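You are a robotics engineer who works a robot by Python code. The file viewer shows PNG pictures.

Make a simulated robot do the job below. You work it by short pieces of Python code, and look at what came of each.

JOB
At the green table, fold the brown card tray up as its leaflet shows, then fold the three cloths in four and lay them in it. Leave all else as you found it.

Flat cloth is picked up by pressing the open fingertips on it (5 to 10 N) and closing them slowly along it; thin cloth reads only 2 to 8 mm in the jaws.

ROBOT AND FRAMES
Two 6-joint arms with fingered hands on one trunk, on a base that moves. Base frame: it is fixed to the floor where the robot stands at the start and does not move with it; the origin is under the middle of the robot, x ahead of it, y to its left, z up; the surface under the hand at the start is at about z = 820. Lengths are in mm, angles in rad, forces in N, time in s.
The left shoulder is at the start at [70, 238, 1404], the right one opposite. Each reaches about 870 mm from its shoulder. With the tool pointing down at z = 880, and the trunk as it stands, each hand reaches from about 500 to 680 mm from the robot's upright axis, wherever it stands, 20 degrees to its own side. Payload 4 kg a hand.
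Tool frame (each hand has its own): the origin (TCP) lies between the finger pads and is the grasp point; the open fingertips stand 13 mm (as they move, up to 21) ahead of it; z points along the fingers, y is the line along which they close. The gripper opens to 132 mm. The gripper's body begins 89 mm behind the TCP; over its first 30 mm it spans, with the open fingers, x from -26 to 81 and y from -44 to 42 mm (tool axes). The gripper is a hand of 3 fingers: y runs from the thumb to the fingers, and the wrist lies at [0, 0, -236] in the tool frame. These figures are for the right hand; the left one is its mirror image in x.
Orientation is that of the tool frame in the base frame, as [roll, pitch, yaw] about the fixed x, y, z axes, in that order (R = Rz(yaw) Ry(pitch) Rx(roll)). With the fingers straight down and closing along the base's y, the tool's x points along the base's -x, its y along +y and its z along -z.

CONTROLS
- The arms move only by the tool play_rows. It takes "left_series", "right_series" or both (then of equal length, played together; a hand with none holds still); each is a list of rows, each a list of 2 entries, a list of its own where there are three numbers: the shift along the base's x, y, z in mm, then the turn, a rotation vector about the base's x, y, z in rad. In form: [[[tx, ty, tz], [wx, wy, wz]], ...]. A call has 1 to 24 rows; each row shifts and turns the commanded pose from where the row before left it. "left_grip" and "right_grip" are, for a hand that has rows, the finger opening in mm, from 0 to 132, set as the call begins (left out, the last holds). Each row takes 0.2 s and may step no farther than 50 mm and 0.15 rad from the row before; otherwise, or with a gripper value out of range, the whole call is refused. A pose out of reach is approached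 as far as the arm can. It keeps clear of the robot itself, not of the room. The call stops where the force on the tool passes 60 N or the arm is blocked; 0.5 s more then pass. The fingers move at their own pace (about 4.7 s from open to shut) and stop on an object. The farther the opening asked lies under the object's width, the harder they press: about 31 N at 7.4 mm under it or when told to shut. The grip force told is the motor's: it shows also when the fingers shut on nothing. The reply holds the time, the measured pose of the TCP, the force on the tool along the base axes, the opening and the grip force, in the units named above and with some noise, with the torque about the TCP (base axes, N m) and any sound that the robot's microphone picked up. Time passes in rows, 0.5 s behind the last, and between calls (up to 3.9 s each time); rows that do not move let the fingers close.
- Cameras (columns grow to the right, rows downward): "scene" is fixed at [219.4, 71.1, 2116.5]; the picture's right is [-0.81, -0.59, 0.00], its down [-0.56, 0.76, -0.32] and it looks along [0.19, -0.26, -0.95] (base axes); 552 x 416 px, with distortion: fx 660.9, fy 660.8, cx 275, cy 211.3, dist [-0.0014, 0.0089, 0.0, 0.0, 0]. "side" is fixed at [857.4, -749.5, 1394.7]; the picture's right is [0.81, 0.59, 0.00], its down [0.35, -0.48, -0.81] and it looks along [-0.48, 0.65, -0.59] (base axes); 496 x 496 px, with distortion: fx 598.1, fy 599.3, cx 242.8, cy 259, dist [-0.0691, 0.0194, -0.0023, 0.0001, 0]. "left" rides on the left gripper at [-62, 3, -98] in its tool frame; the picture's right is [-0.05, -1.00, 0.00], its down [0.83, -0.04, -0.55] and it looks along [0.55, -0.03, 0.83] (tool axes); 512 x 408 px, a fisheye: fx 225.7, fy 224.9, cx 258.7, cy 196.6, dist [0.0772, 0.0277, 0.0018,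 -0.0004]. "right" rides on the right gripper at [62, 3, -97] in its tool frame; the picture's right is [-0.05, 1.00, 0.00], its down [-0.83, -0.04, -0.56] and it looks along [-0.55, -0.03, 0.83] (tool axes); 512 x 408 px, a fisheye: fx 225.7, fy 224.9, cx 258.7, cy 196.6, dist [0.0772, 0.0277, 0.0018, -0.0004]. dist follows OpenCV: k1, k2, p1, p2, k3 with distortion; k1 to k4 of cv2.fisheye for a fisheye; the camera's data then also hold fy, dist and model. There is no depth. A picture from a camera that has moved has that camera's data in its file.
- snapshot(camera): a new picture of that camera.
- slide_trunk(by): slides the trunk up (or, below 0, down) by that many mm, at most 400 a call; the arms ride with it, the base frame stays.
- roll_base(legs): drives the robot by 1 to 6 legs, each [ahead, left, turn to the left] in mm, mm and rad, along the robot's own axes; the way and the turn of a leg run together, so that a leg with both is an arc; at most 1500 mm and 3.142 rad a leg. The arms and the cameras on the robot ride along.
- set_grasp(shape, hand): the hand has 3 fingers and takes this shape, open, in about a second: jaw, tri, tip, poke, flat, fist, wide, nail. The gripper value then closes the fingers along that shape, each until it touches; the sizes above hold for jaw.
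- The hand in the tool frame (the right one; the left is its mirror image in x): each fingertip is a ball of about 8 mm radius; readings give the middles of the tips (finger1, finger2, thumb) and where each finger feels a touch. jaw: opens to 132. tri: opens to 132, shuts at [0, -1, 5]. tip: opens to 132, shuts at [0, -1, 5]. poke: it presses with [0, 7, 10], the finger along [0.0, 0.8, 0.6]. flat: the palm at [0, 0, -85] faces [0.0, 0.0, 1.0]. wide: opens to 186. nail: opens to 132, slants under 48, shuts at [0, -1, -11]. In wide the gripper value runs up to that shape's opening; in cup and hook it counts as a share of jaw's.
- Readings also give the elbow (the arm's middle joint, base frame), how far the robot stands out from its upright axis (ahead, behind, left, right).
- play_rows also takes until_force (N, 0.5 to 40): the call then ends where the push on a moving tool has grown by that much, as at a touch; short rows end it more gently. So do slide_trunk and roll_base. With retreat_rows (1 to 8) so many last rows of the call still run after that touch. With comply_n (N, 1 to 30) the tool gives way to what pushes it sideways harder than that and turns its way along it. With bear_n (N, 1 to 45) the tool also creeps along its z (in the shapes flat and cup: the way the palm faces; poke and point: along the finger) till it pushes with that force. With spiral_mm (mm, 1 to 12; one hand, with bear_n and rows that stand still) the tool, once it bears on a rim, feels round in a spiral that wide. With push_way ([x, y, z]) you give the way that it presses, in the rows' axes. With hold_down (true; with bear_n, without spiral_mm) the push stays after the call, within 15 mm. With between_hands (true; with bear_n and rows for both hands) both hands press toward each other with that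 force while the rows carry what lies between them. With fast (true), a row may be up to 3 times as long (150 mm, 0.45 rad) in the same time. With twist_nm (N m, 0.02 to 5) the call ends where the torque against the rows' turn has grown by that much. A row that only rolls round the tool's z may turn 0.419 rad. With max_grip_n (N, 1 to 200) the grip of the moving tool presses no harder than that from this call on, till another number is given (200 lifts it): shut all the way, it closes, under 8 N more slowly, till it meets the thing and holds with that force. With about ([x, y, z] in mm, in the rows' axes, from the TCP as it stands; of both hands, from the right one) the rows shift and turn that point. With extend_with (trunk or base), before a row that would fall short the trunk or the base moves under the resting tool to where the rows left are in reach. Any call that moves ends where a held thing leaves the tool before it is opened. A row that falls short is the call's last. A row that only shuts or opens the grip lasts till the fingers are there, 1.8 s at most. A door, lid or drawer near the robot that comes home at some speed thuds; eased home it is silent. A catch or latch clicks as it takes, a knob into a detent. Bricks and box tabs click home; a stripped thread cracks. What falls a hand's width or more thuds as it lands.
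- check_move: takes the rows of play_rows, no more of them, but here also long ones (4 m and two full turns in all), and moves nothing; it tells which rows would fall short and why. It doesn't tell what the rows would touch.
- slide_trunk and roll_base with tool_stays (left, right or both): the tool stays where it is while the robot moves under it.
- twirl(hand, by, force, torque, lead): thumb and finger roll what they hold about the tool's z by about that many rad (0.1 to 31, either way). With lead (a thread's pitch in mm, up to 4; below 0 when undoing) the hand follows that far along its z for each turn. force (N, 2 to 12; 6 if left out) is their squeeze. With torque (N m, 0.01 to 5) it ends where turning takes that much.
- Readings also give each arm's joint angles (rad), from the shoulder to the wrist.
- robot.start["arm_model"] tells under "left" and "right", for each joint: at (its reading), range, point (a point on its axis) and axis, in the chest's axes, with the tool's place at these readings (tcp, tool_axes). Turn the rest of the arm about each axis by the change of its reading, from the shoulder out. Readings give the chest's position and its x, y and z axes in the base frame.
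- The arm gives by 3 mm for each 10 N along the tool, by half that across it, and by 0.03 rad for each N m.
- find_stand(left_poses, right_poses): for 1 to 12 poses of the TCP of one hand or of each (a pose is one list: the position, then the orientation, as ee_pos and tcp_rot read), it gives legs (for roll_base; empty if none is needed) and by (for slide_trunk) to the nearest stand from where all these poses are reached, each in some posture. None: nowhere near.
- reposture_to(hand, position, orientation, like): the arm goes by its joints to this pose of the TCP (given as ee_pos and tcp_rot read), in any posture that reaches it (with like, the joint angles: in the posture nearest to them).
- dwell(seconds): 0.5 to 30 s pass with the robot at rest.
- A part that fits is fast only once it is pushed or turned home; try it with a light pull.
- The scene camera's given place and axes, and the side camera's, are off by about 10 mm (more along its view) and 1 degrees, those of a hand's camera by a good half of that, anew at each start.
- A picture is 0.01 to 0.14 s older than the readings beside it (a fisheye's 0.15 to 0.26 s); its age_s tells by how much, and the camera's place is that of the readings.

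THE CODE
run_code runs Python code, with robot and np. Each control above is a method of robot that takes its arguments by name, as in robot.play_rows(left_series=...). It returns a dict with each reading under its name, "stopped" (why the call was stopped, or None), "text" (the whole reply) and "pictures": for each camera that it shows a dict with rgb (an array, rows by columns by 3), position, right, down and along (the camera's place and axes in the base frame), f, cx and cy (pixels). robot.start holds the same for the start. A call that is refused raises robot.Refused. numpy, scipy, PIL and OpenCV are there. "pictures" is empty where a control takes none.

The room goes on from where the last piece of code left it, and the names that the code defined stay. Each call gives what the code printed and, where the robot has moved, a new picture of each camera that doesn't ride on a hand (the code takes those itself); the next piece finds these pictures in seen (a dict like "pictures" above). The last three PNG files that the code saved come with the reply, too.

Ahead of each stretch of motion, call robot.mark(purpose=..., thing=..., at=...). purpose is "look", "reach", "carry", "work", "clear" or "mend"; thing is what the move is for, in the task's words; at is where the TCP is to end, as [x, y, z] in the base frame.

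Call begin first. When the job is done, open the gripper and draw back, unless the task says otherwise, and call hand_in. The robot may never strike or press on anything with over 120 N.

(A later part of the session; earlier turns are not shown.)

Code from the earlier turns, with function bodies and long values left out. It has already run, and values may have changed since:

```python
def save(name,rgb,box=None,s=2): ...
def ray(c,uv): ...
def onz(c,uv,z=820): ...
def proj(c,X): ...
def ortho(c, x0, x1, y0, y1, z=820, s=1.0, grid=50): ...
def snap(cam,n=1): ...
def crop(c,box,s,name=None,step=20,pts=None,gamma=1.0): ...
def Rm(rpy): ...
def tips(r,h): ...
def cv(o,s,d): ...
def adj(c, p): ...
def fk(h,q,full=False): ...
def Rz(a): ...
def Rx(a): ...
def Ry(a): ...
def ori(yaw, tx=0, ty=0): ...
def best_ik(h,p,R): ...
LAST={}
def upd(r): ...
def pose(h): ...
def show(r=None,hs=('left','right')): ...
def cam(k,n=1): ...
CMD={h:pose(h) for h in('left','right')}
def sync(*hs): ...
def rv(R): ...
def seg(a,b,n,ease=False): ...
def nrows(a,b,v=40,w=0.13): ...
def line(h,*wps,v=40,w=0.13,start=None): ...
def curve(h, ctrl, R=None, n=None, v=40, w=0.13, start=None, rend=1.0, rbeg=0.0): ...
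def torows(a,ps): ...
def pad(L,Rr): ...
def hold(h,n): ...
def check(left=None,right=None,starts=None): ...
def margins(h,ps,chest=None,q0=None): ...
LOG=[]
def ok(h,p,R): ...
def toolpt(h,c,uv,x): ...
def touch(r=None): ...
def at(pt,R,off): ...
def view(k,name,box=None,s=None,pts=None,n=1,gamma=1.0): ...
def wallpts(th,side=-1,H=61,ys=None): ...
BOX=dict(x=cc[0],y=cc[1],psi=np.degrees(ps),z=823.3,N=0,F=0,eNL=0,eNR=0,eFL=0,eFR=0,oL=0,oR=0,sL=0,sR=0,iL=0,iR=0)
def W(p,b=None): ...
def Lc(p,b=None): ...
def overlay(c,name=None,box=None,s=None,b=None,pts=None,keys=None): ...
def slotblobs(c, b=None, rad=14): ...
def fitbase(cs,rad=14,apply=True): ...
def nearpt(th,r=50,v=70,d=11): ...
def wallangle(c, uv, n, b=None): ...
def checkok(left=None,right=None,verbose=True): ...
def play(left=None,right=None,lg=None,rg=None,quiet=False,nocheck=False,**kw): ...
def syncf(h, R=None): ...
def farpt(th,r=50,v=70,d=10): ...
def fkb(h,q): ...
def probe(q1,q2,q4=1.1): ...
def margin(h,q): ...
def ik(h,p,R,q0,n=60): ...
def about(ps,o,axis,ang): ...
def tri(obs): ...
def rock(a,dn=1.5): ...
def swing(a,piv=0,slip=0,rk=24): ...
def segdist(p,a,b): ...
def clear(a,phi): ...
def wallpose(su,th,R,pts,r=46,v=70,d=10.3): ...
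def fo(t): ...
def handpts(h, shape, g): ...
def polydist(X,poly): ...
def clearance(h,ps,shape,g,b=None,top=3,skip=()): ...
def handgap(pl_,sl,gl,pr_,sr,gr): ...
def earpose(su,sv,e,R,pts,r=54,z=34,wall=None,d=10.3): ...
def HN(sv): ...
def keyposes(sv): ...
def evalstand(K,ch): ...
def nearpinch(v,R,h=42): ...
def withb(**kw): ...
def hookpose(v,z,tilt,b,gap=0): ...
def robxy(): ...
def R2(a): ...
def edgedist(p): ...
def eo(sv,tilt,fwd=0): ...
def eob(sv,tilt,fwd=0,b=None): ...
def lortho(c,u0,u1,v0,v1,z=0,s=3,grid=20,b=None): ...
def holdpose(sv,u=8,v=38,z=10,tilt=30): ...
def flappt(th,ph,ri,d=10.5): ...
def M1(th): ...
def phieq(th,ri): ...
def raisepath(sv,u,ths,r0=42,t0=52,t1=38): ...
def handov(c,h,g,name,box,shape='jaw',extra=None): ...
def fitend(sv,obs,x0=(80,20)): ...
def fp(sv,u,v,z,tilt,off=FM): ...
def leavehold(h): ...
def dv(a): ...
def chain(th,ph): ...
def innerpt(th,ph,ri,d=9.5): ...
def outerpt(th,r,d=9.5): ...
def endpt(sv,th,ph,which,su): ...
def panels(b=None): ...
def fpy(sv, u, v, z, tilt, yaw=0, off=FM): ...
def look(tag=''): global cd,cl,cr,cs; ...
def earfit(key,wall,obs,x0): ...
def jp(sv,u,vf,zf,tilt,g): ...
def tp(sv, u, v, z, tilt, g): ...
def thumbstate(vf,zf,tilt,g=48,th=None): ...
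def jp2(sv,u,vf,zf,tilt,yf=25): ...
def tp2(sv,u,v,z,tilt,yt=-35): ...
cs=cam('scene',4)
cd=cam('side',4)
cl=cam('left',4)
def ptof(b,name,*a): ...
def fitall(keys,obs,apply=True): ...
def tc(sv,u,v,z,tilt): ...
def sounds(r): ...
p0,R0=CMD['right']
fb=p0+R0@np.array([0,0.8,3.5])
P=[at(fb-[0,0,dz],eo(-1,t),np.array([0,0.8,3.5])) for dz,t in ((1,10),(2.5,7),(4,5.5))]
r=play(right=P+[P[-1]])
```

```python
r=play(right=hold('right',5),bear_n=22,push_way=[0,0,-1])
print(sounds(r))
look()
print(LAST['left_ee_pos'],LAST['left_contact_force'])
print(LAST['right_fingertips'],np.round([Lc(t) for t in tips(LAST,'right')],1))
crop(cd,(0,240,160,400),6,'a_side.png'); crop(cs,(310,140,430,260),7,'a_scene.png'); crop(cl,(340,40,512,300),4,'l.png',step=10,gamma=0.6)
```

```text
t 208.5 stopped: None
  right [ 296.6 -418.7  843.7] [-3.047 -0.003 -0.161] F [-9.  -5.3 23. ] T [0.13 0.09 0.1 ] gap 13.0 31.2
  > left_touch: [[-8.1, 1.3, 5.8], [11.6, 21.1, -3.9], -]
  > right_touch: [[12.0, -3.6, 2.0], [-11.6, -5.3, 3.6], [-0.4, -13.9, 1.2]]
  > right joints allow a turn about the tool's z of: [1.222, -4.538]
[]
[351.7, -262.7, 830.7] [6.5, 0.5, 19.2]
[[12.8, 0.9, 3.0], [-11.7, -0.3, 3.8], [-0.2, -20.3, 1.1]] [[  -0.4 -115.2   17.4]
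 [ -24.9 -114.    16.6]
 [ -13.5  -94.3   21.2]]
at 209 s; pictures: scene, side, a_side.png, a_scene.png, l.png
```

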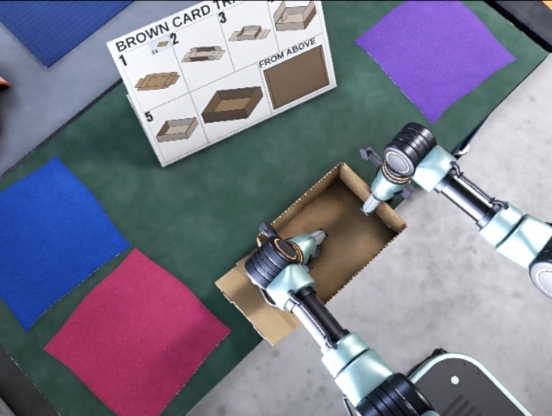

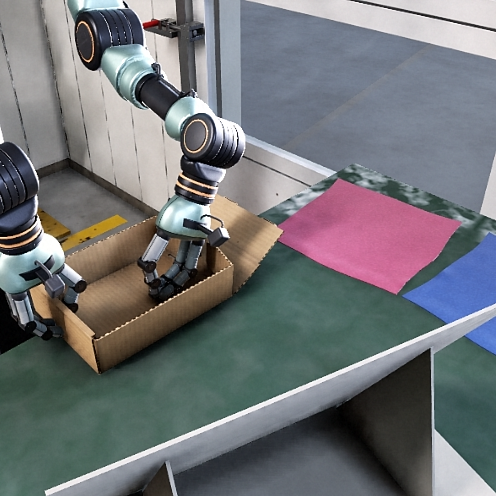

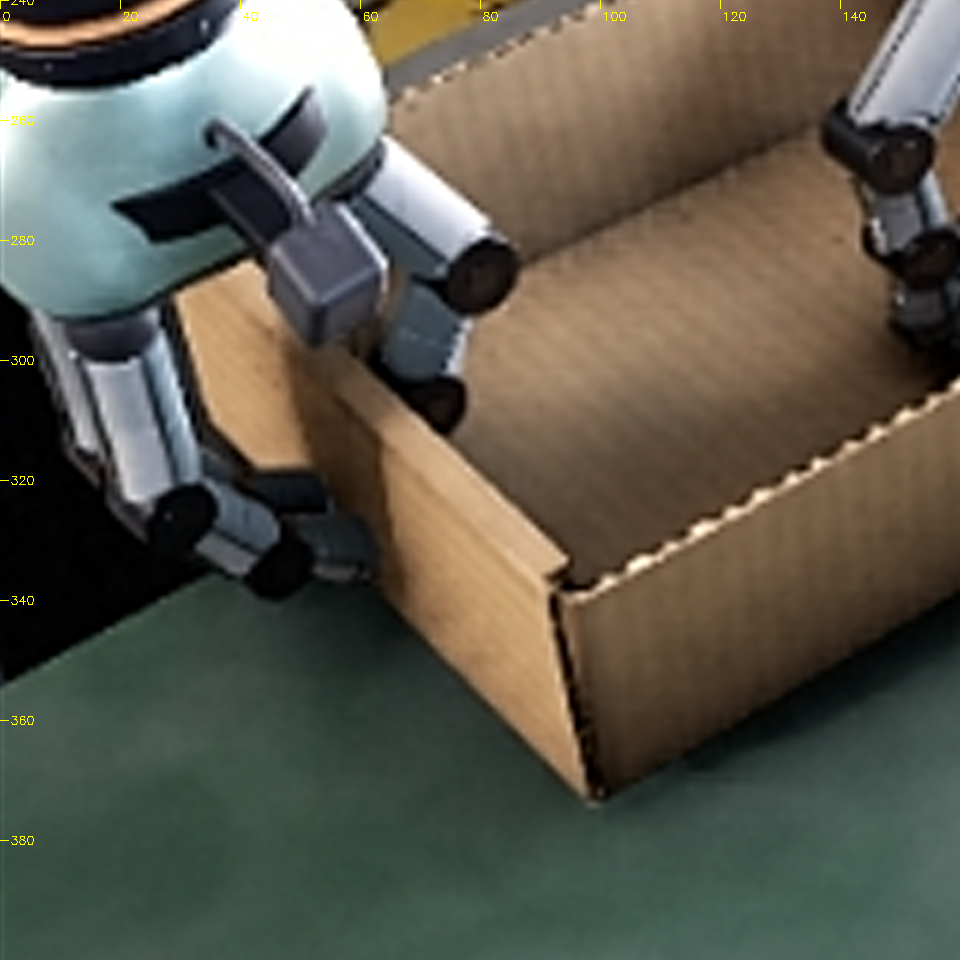

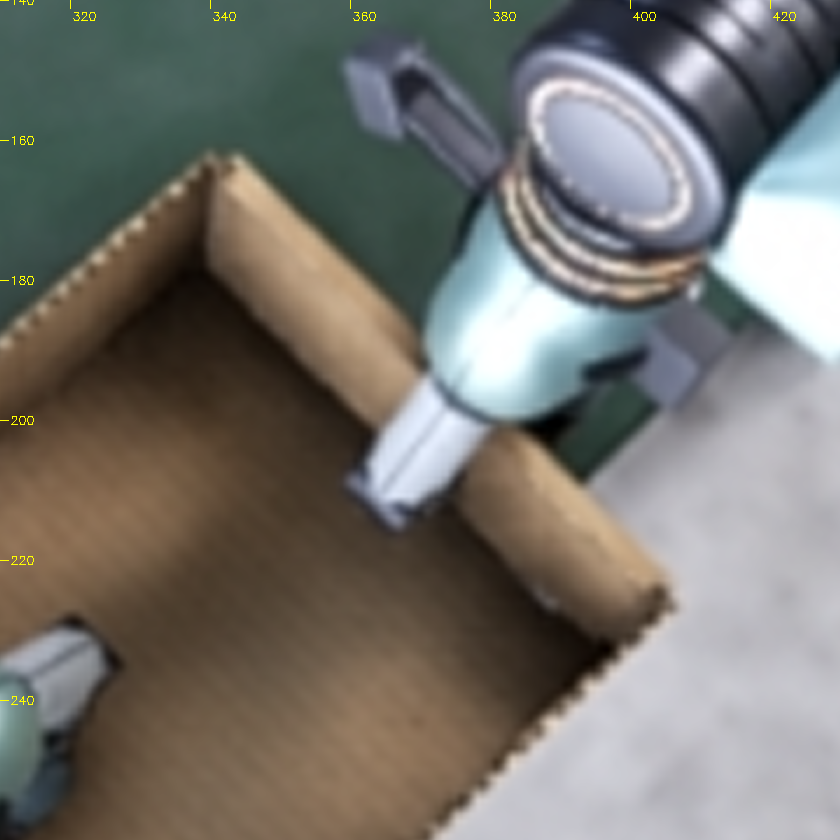

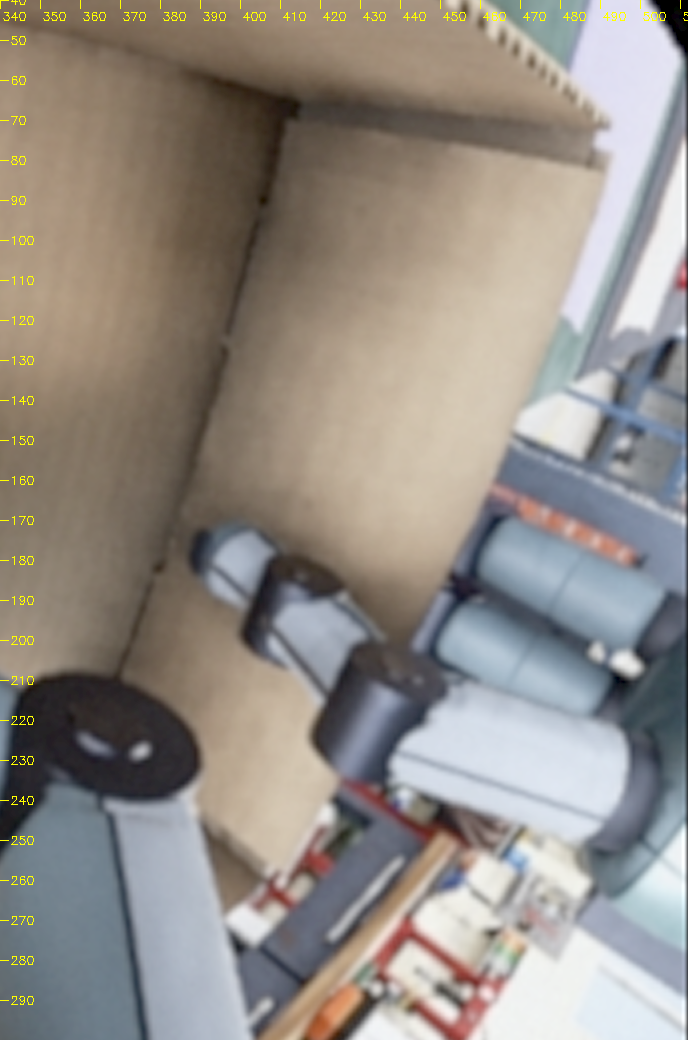

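```python
known=set()
for t in LOG:
    for l in str(t).split('\n'):
        k=l.split(':')[0]
        if k not in known: known.add(k); print(l[:160])
cl=cam('left',6); cr=cam('right',4); cs=cam('scene',6)
crop(cl,(360,60,430,215),8,'l.png',step=10,gamma=0.6); save('r.png',cr['rgb'])
```

```text
time_s: 8.9
left_ee_pos: [260.6, -130.2, 870.5]
left_tcp_rot: [2.721, 0.571, 1.447]
left_contact_force: [0.0, -0.4, -0.1]
left_ft_torque: [0.02, -0.01, 0.01]
left_finger_gap: 40.3
left_finger_force: 0.1
left_shape: nail
left_fingertips: [[-12.2, 27.1, -11.3], [12.1, 27.6, -10.8], [0.1, -29.4, -12.0]]
left_joint angles: [-0.695, -0.089, 0.0, 2.084, 0.602, -1.1, -0.271]
left_elbow: [-126.0, -14.0, 1139.1]
right_ee_pos: [429.7, -223.3, 857.9]
right_tcp_rot: [-3.138, -0.907, 1.567]
right_contact_force: [-0.3, 0.2, 0.0]
right_ft_torque: [-0.04, -0.03, -0.04]
right_finger_gap: 0.0
right_finger_force: 8.3
right_shape: jaw
right_fingertips: [[12.2, -0.3, 3.0], [-12.3, 0.2, 2.6], [0.1, -2.5, 0.8]]
right_joint angles: [0.124, -0.115, 0.0, 1.258, 0.805, -1.429, -0.124]
right_elbow: [125.0, -424.0, 1091.0]
left joints allow a turn about the tool's z of: [2.618, -3.142]
right joints allow a turn about the tool's z of: [3.142, -2.793]
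trunk travel left (down, up): [-849.0, 91.0]
robot x, y, heading: [-13.5, -224.9, 0.001]
stands out: [490.0, 240.0, 300.0, 300.0]
chest position: [-13.3, -223.3, 1403.3]
chest axes: [[1.0, 0.0001, -0.0009], [-0.0001, 1.0, 0.0], [0.0009, 0.0, 1.0]]
left_mean force: [0.09, -0.4, -0.19]
right_mean force: [0.13, 1.44, 16.72]
right_still pressing with: 18
right_touch: [-, [-15.4, -1.5, 9.5], -]
left_touch: [-, -, [-2.4, -26.4, -16.2]]
left hand out of reach, approached as far as the arm can: row 1 (row 1: the arm would meet the robot's body; short by 5.0 mm and 0.0 rad)
stopped in row 8 (left hand): the force on the tool changed by as much as was asked; the commanded pose now lies on the row's line, as far along as the tool got
stopped in row 7 (left hand): the force on the tool changed by as much as was asked; the commanded pose now lies on the row's line, as far along as the tool got
left_still pressing with: 22
stopped in row 5 (left hand): the force on the tool changed by as much as was asked; the commanded pose now lies on the row's line, as far along as the tool got
right hand out of reach, approached as far as the arm can: row 2 (row 2: the arm is stretched; short by 0.0 mm and 0.0 rad)
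stopped in row 2 (right hand): the held thing left the tool; the commanded pose is now the measured one
at 209 s; pictures: l.png, r.png
```

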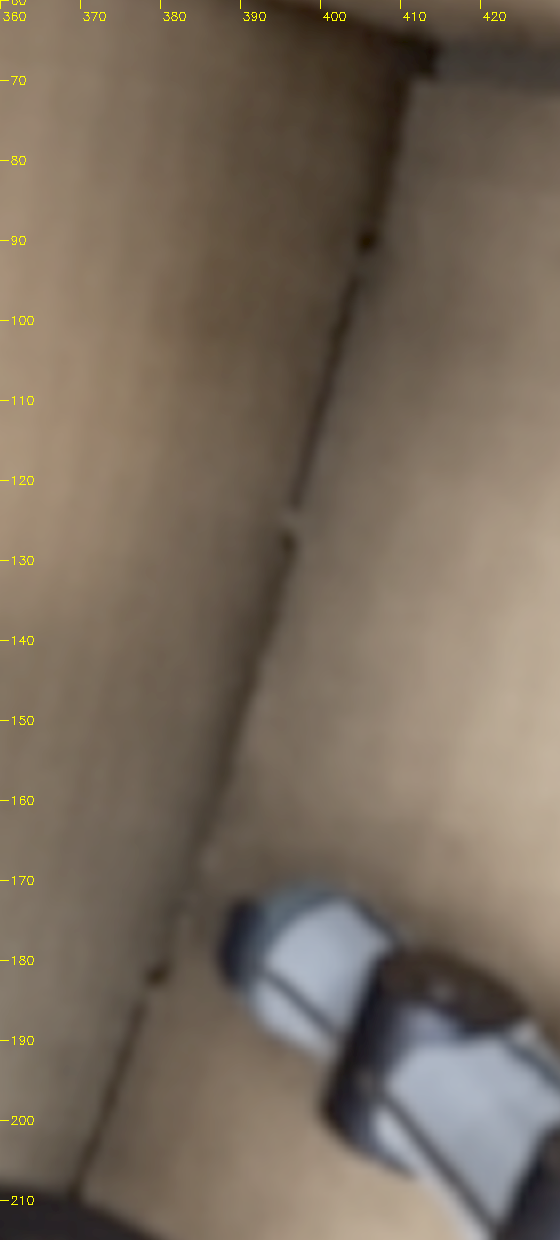

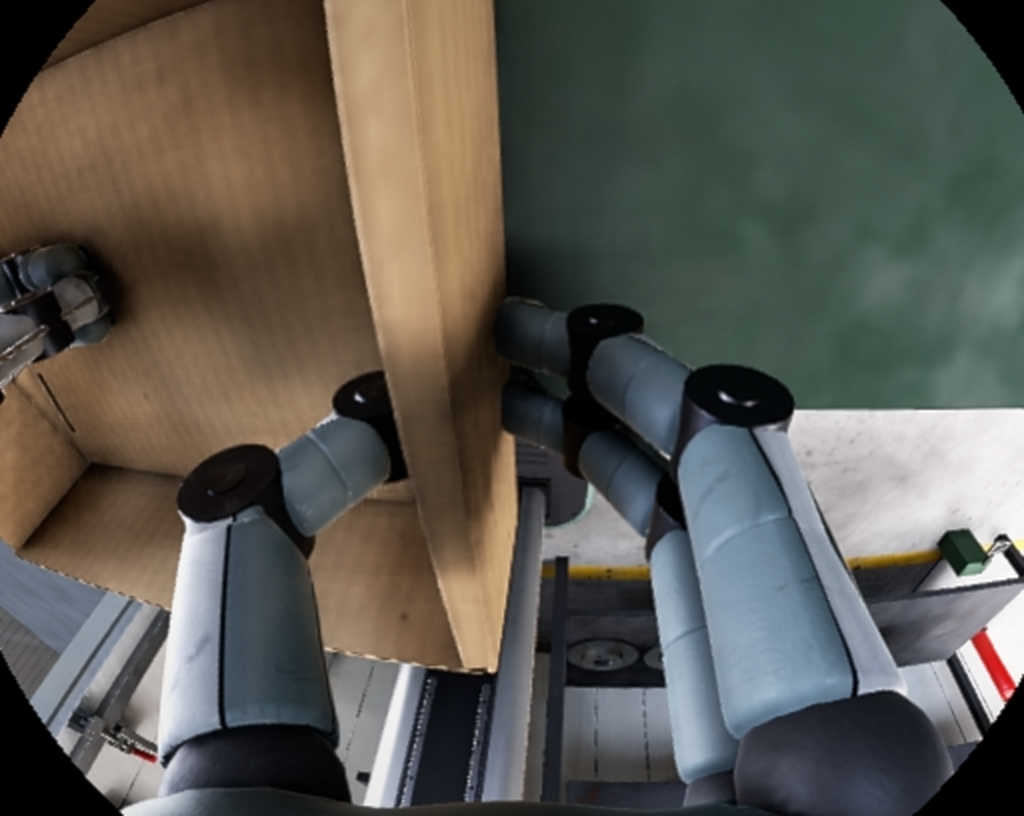

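```python
r=play(right=hold('right',6),bear_n=40,push_way=[0,0,-1])
print(sounds(r))
look()
print(LAST['left_ee_pos'],LAST['left_contact_force'])
print(LAST['right_fingertips'],np.round([Lc(t) for t in tips(LAST,'right')],1))
cl=cam('left',6)
crop(cd,(0,240,160,400),6,'a_side.png'); crop(cl,(360,60,430,215),8,'l.png',step=10,gamma=0.6); save('r.png',cr['rgb'])
```

```text
t 210.0 stopped: None
  right [ 296.8 -419.5  841.3] [-3.042 -0.012 -0.161] F [-11.5  -7.6  38.5] T [0.29 0.08 0.14] gap 15.3 31.2
  > left_touch: [[-8.9, 1.7, 5.9], [12.4, 0.7, 5.1], -]
  > right_touch: [[12.1, -5.0, 2.0], [-11.6, -6.0, 3.1], [0.3, -14.8, 1.7]]
  > right joints allow a turn about the tool's z of: [1.222, -4.538]
  > heard: click, click
['heard: click, click']
[349.3, -262.4, 830.8] [4.2, 1.7, 19.4]
[[12.6, 0.0, 1.8], [-12.1, -1.2, 2.0], [0.6, -21.0, 1.1]] [[  -0.3 -115.1   16.4]
 [ -25.  -114.    16. ]
 [ -12.4  -94.3   19. ]]
at 210 s; pictures: scene, side, a_side.png, l.png, r.png
```

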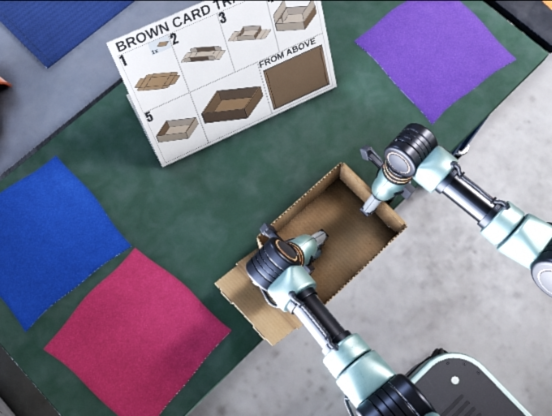

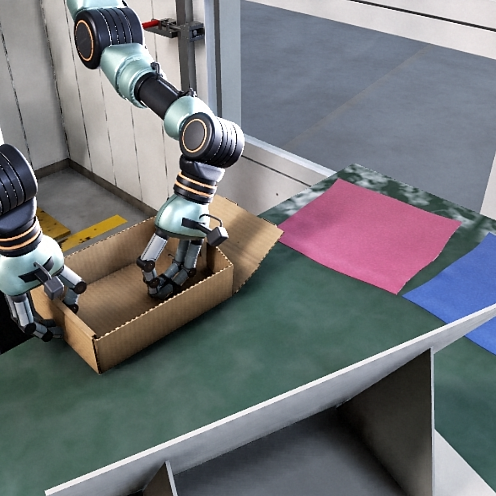

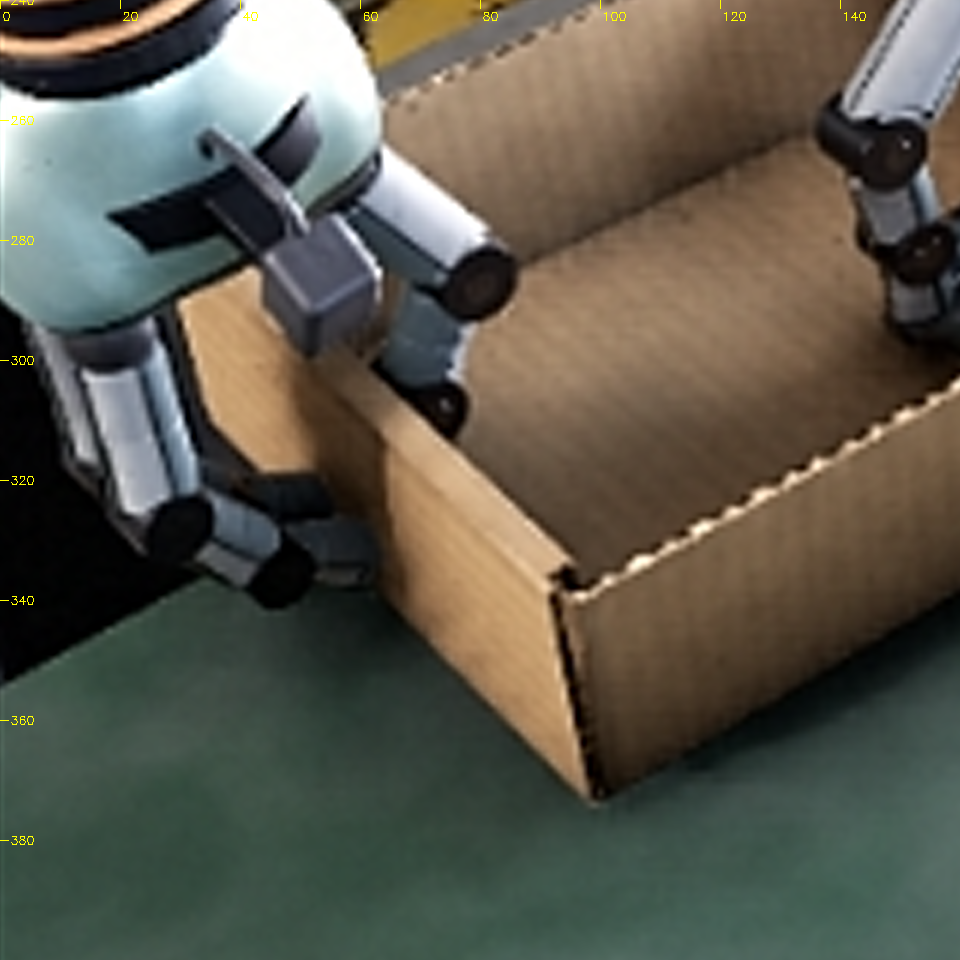

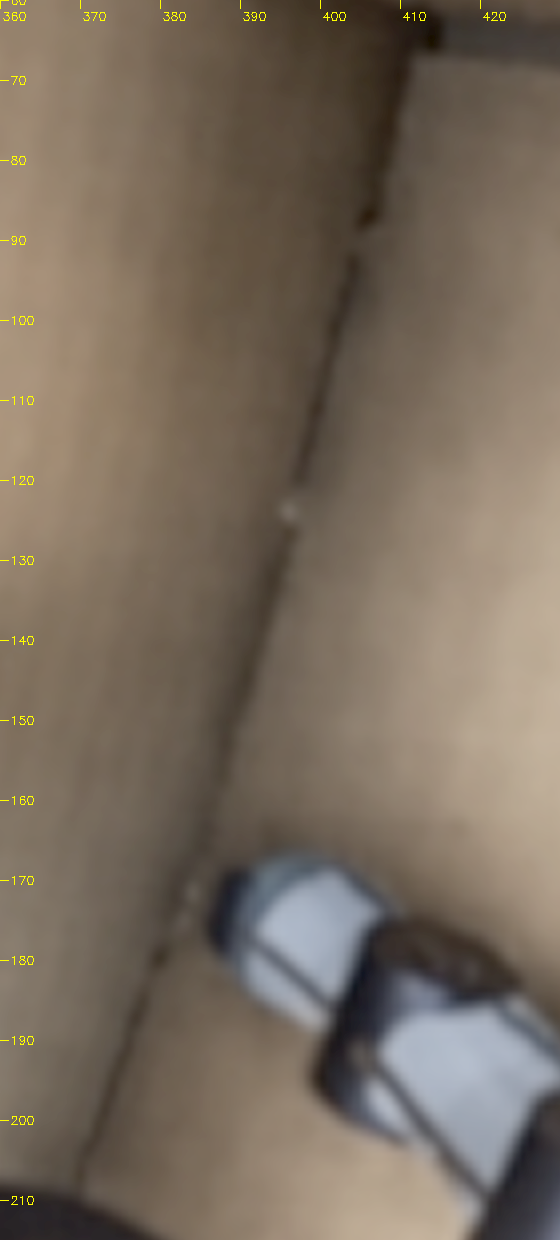

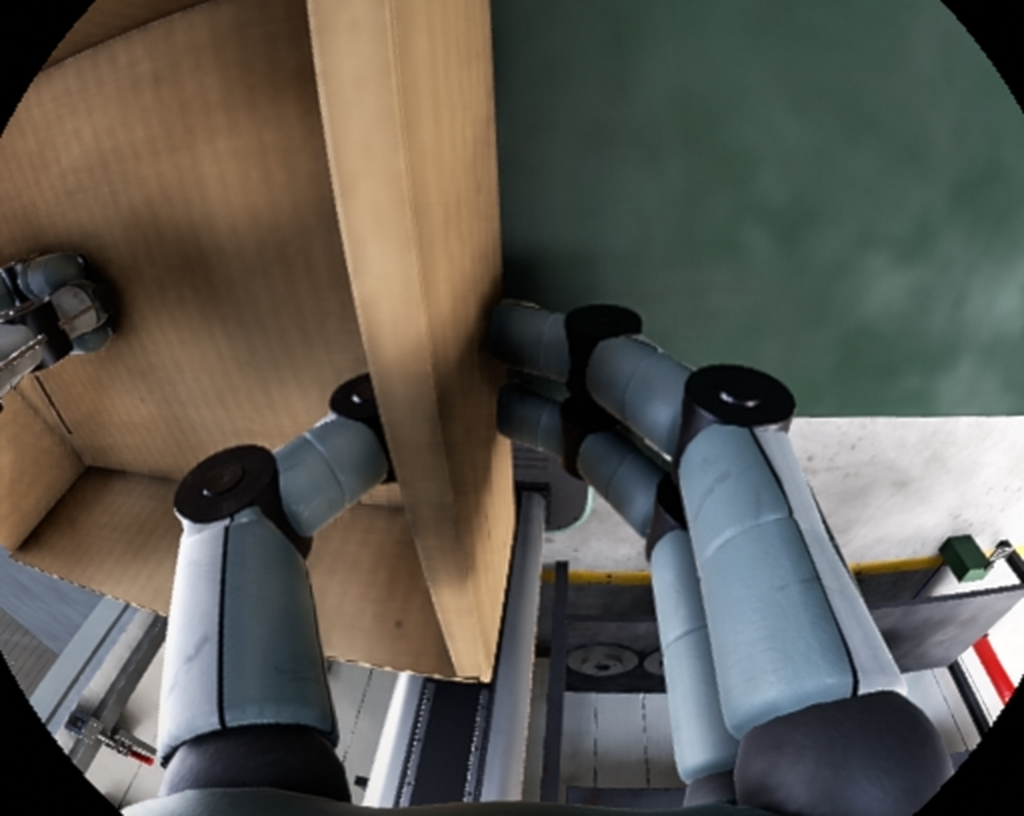

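```python
cs=cam('scene',4); cd=cam('side',4)
crop(cd,(0,190,300,400),4,'a_side.png',step=20); crop(cs,(205,140,425,355),5,'a_scene.png',step=20)
print(CMD['right'][0],pose('right')[0],CMD['left'][0],pose('left')[0])
```

```text
[ 298.689 -417.792  829.651] [ 296.8 -419.5  841.3] [ 348.6   -263.456  827.98 ] [ 349.3 -262.4  830.8]
at 210 s; pictures: a_side.png, a_scene.png
```

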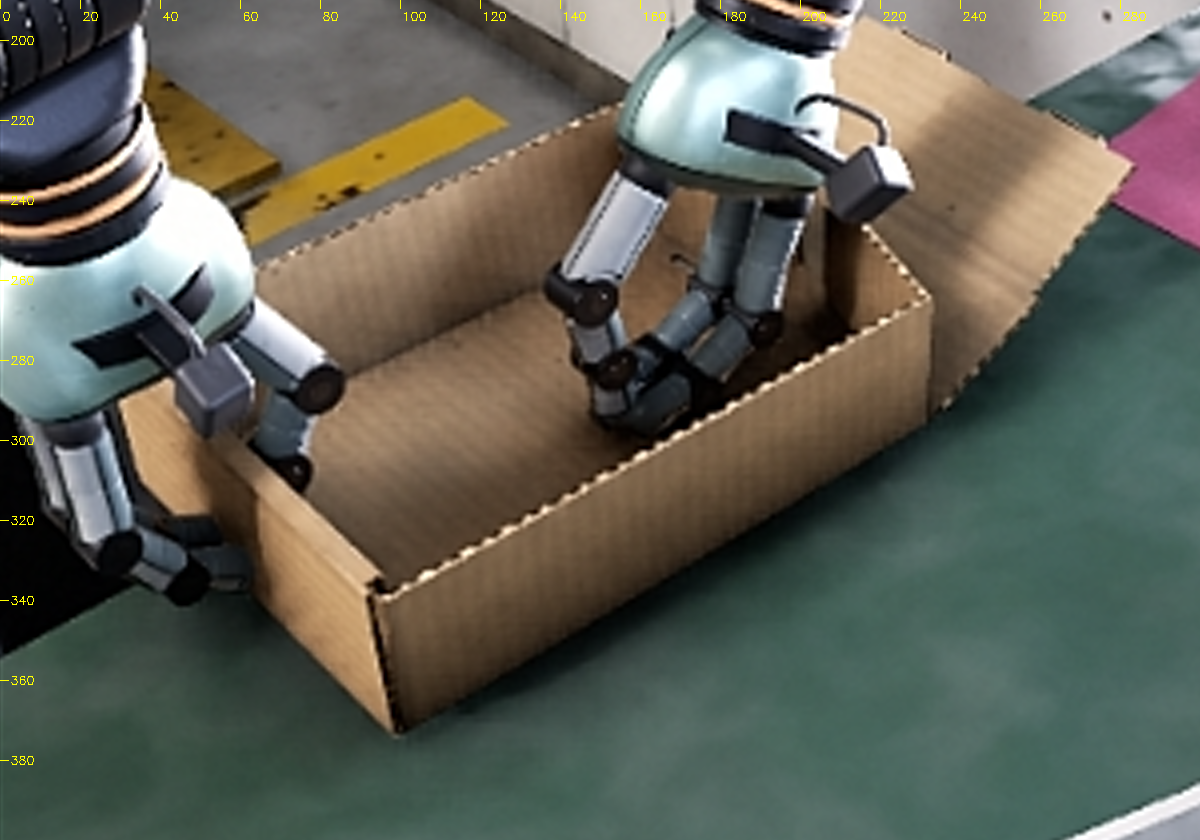

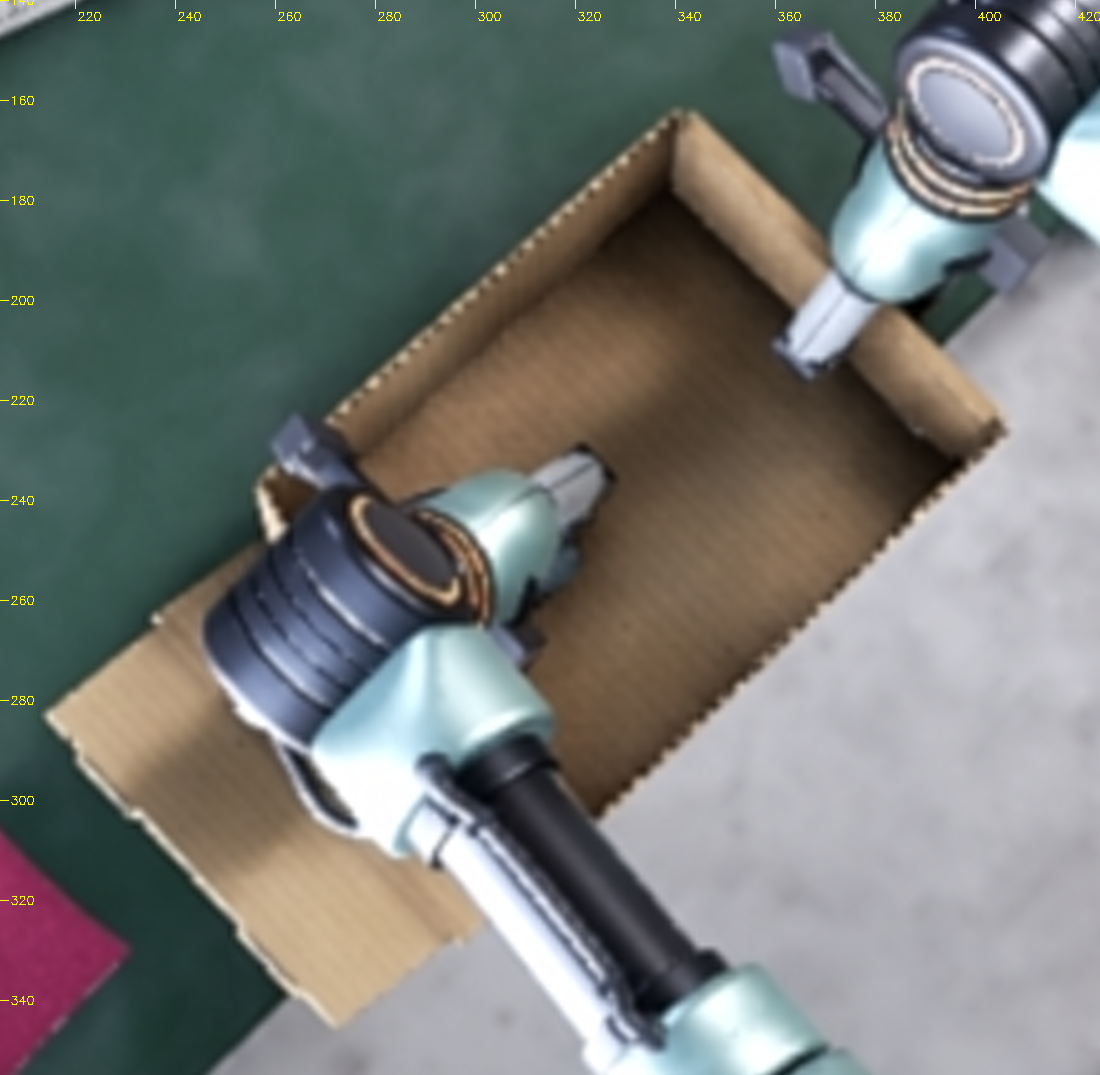

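```python
BOX.update(x=331,y=-296,psi=-9.5,oR=90,sR=90,iR=90,oL=28,sL=6,iL=0,N=87,F=87,eFL=68,eNL=68)
fitall(['x','y','psi','F','N','oL','sL'],[(cd,(99.5,374),'fb',1,-1),(cd,(232,295.5),'fb',1,1),(cd,(96.5,340),'wt',1,-1),(cd,(231,263),'wt',1,1),(cd,(93,338.5),'top',1,-1),(cd,(283,231),'tip',1,1),(cd,(259.5,263),'top',1,1),
 (cs,(343,162),'top',1,-1),(cs,(405,223.5),'top',-1,-1),(cs,(214,283),'tip',1,1),(cs,(272,345),'tip',-1,1),(cs,(235.5,264),'top',1,1),(cs,(297,328),'top',-1,1),(cs,(257,237),'wt',1,1)])
print(np.round([Lc(t) for t in tips(LAST,'right')],1))
p,R=CMD['right']
robot.mark(purpose='clear',thing='right end wall of the brown card tray',at=[float(x) for x in p+[0,0,14]])
r=play(right=[(p+[0,0,8],R),(p+[0,0,14],R)])
```

```text
{'x': 334.0, 'y': -297.8, 'psi': -10.8, 'F': 88.6, 'N': 181.6, 'oL': 26.8, 'sL': 0.5} [2.9, 0.7, 1.5, 0.9, -0.7, -0.3, 1.5, 0.5, -0.5, -0.3, 1.2, -0.3, 0.1, 1.1, 0.1, 0.7, 1.3, -0.3, 0.5, -0.1, 0.6, 0.8, 0.8, -0.7, 0.8, 0.4, -0.1, 0.6]
[[  -1.2 -125.9   16.4]
 [ -25.9 -125.4   16. ]
 [ -13.8 -105.4   19. ]]
t 210.8 stopped: None
  right [ 296.8 -419.4  842.5] [-3.049 -0.002 -0.162] F [-6.2 -6.5 14.6] T [0.08 0.05 0.07] gap 14.6 31.4
  > left_touch: [[-8.6, 1.5, 5.9], [12.1, 21.2, -3.5], -]
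  > right_touch: [[12.1, -5.2, 1.4], [-10.0, -5.3, 3.2], [0.1, -14.6, 1.1]]
  > right joints allow a turn about the tool's z of: [1.222, -4.538]
at 211 s; pictures: scene, side
```

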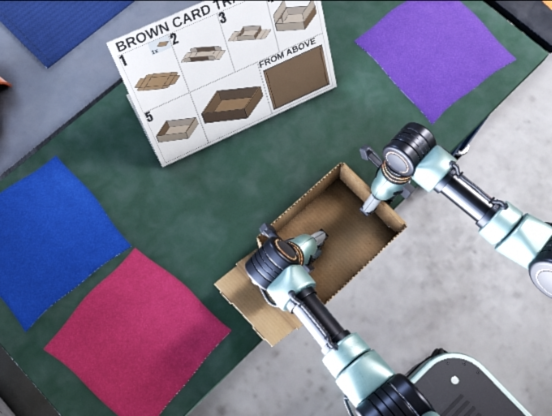

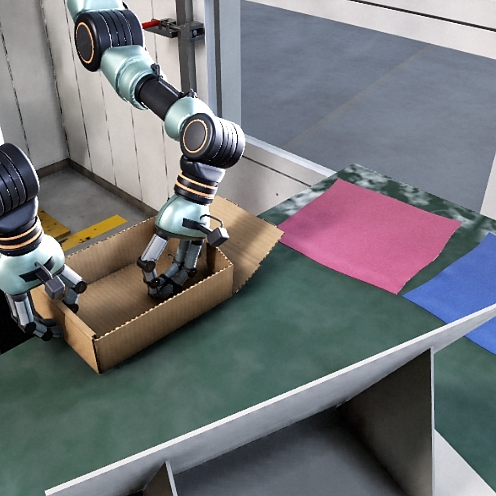

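```python
BOX['N']=88
p,R=CMD['right']; vin=W([0,1,0])-W([0,0,0])
PR=[(p+[0,0,5],R),(p+[0,0,9],R),(p+[0,0,20]+7*vin,R),(p+[0,0,45]+9*vin,R),(p+[0,0,72]+9*vin,eo(-1,10))]
pl,Rl=CMD['left']
PL=[(pl,Rl)]*2+[(pl+[0,0,14],Rl),(pl+[0,0,36],Rl),(pl+[0,0,66]+4*vin,Rl)]
robot.mark(purpose='clear',thing='right end wall of the brown card tray',at=[float(x) for x in PR[-1][0]])
r=play(left=PL,right=PR,rg=40)
print(pose('right')[0]-CMD['right'][0],pose('left')[0]-CMD['left'][0]); sync('left','right')
look()
crop(cd,(0,190,300,400),4,'a_side.png',step=20); overlay(cs,'a_scene.png',box=(205,140,425,355)); save('l.png',cl['rgb'])
```

```text
t 213.0 stopped: None
  left [ 347.5 -259.3  884.2] [-2.616 -0.002  2.943] F [-0.1 -0.4  0.1] T [ 0.05 -0.01 -0.01] gap 0.1 10.3
  right [ 298.6 -408.3  908. ] [-2.974  0.004 -0.187] F [0.1 0.  0.2] T [0.   0.01 0.  ] gap 40.5 0.1
  > left joints allow a turn about the tool's z of: [4.538, -1.222]
  > right joints allow a turn about the tool's z of: [1.222, -4.538]
[-1.768  0.65  -7.651] [-1.847  0.226 -9.78 ]
at 213 s; pictures: scene, side, a_side.png, a_scene.png, l.png
```

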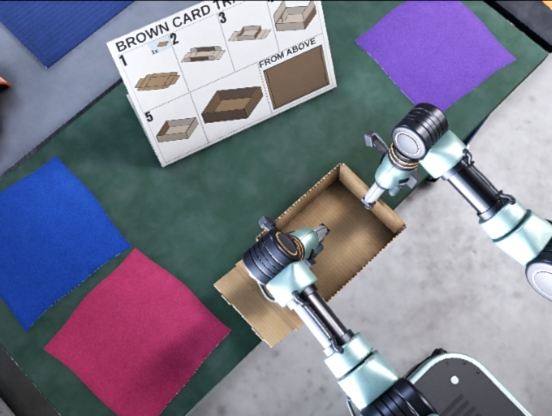

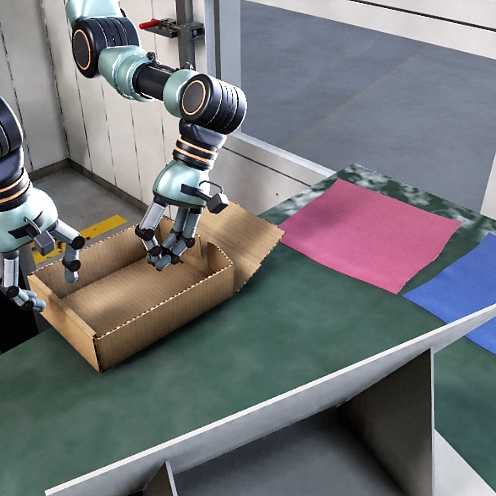

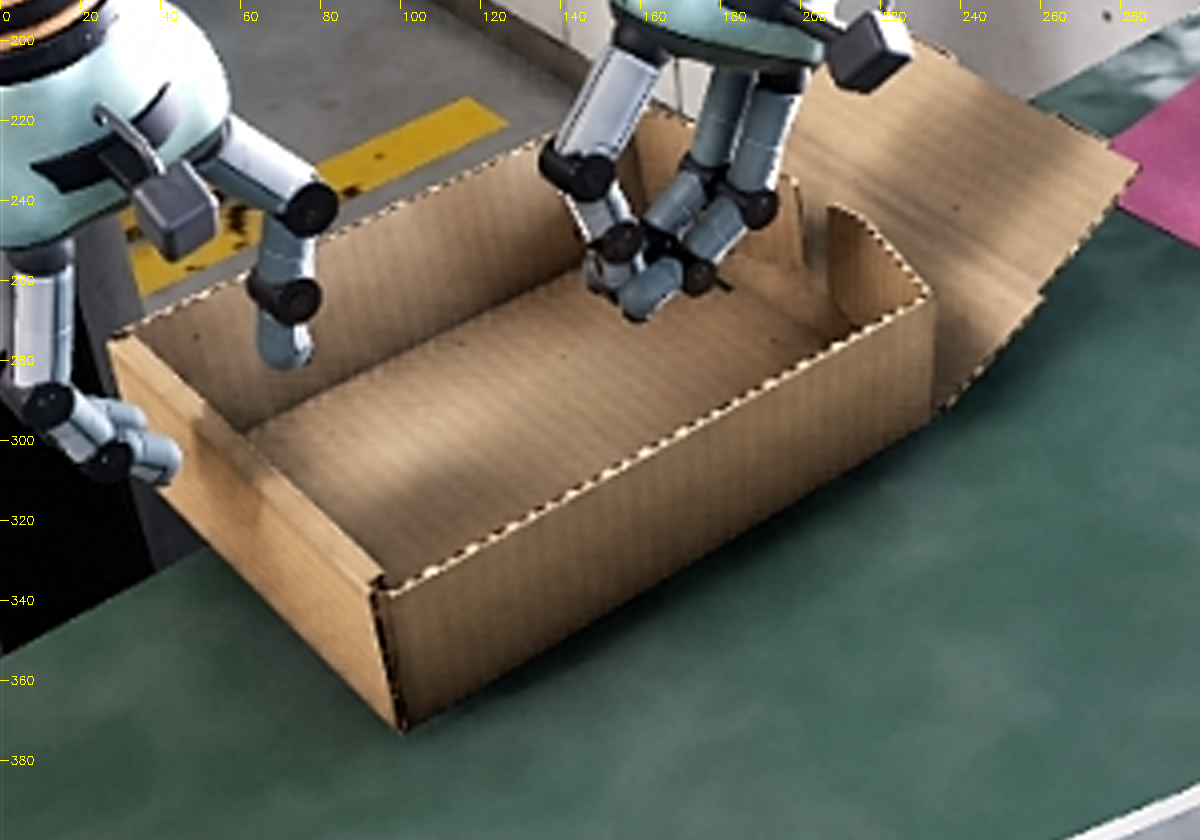

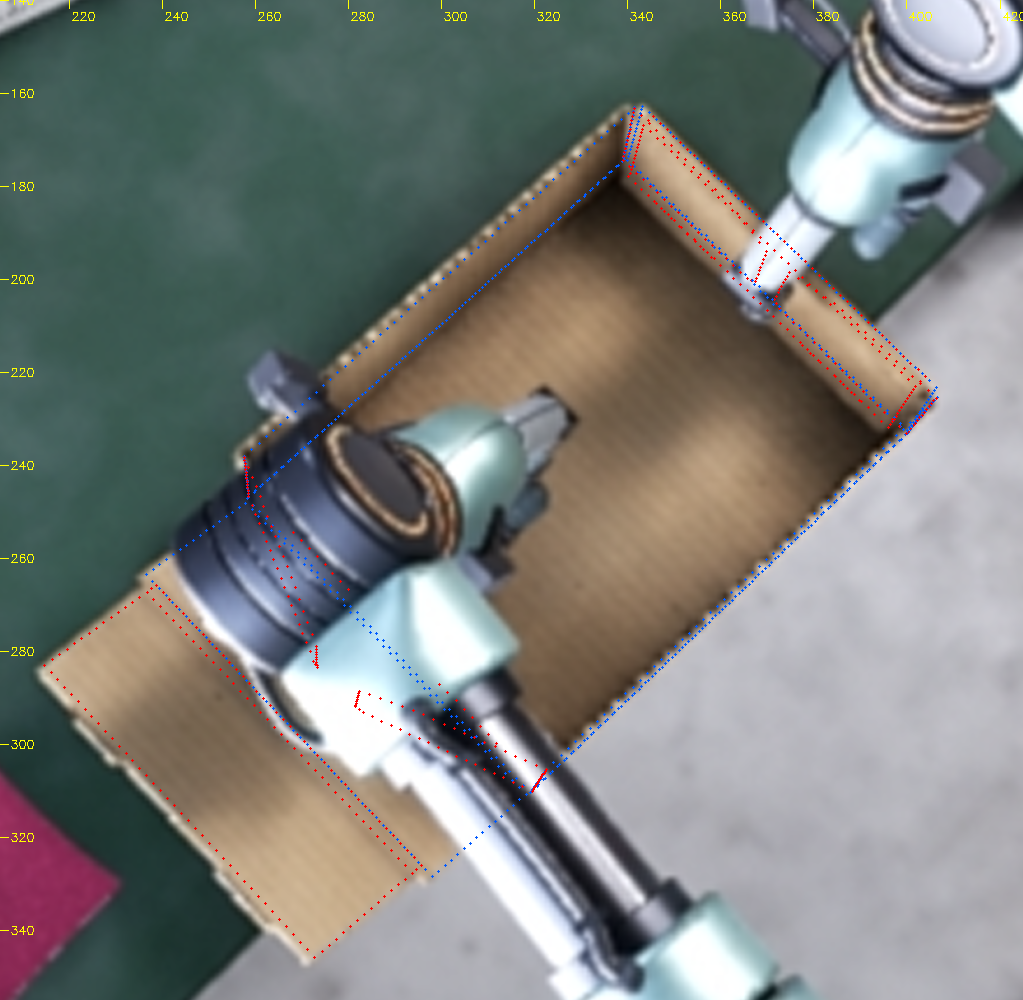

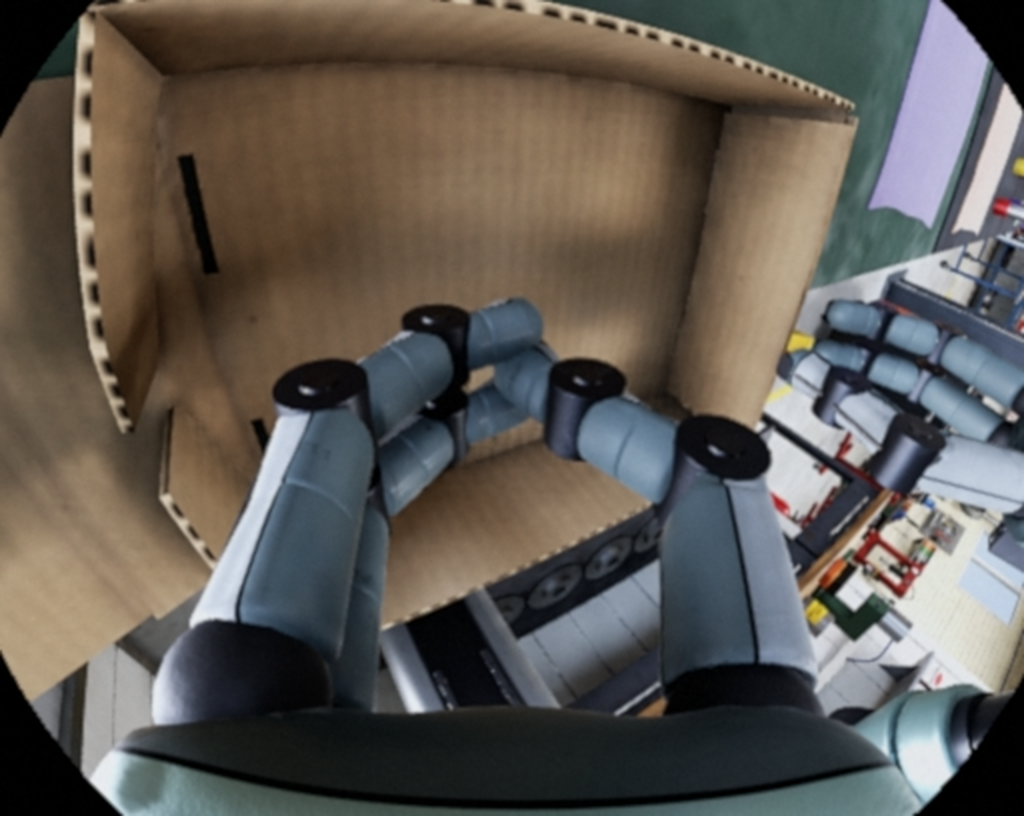

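```python
BOX.update(x=334.4,y=-297.3,eFL=78,eNL=78)
cl=cam('left',4); cr=cam('right',4)
overlay(cl,'l.png',box=(0,0,256,360)); overlay(cr,'r.png',box=(0,60,256,360)); overlay(cd,'a_side.png',box=(140,180,300,320))
```

```text
at 213 s; pictures: l.png, r.png, a_side.png
```

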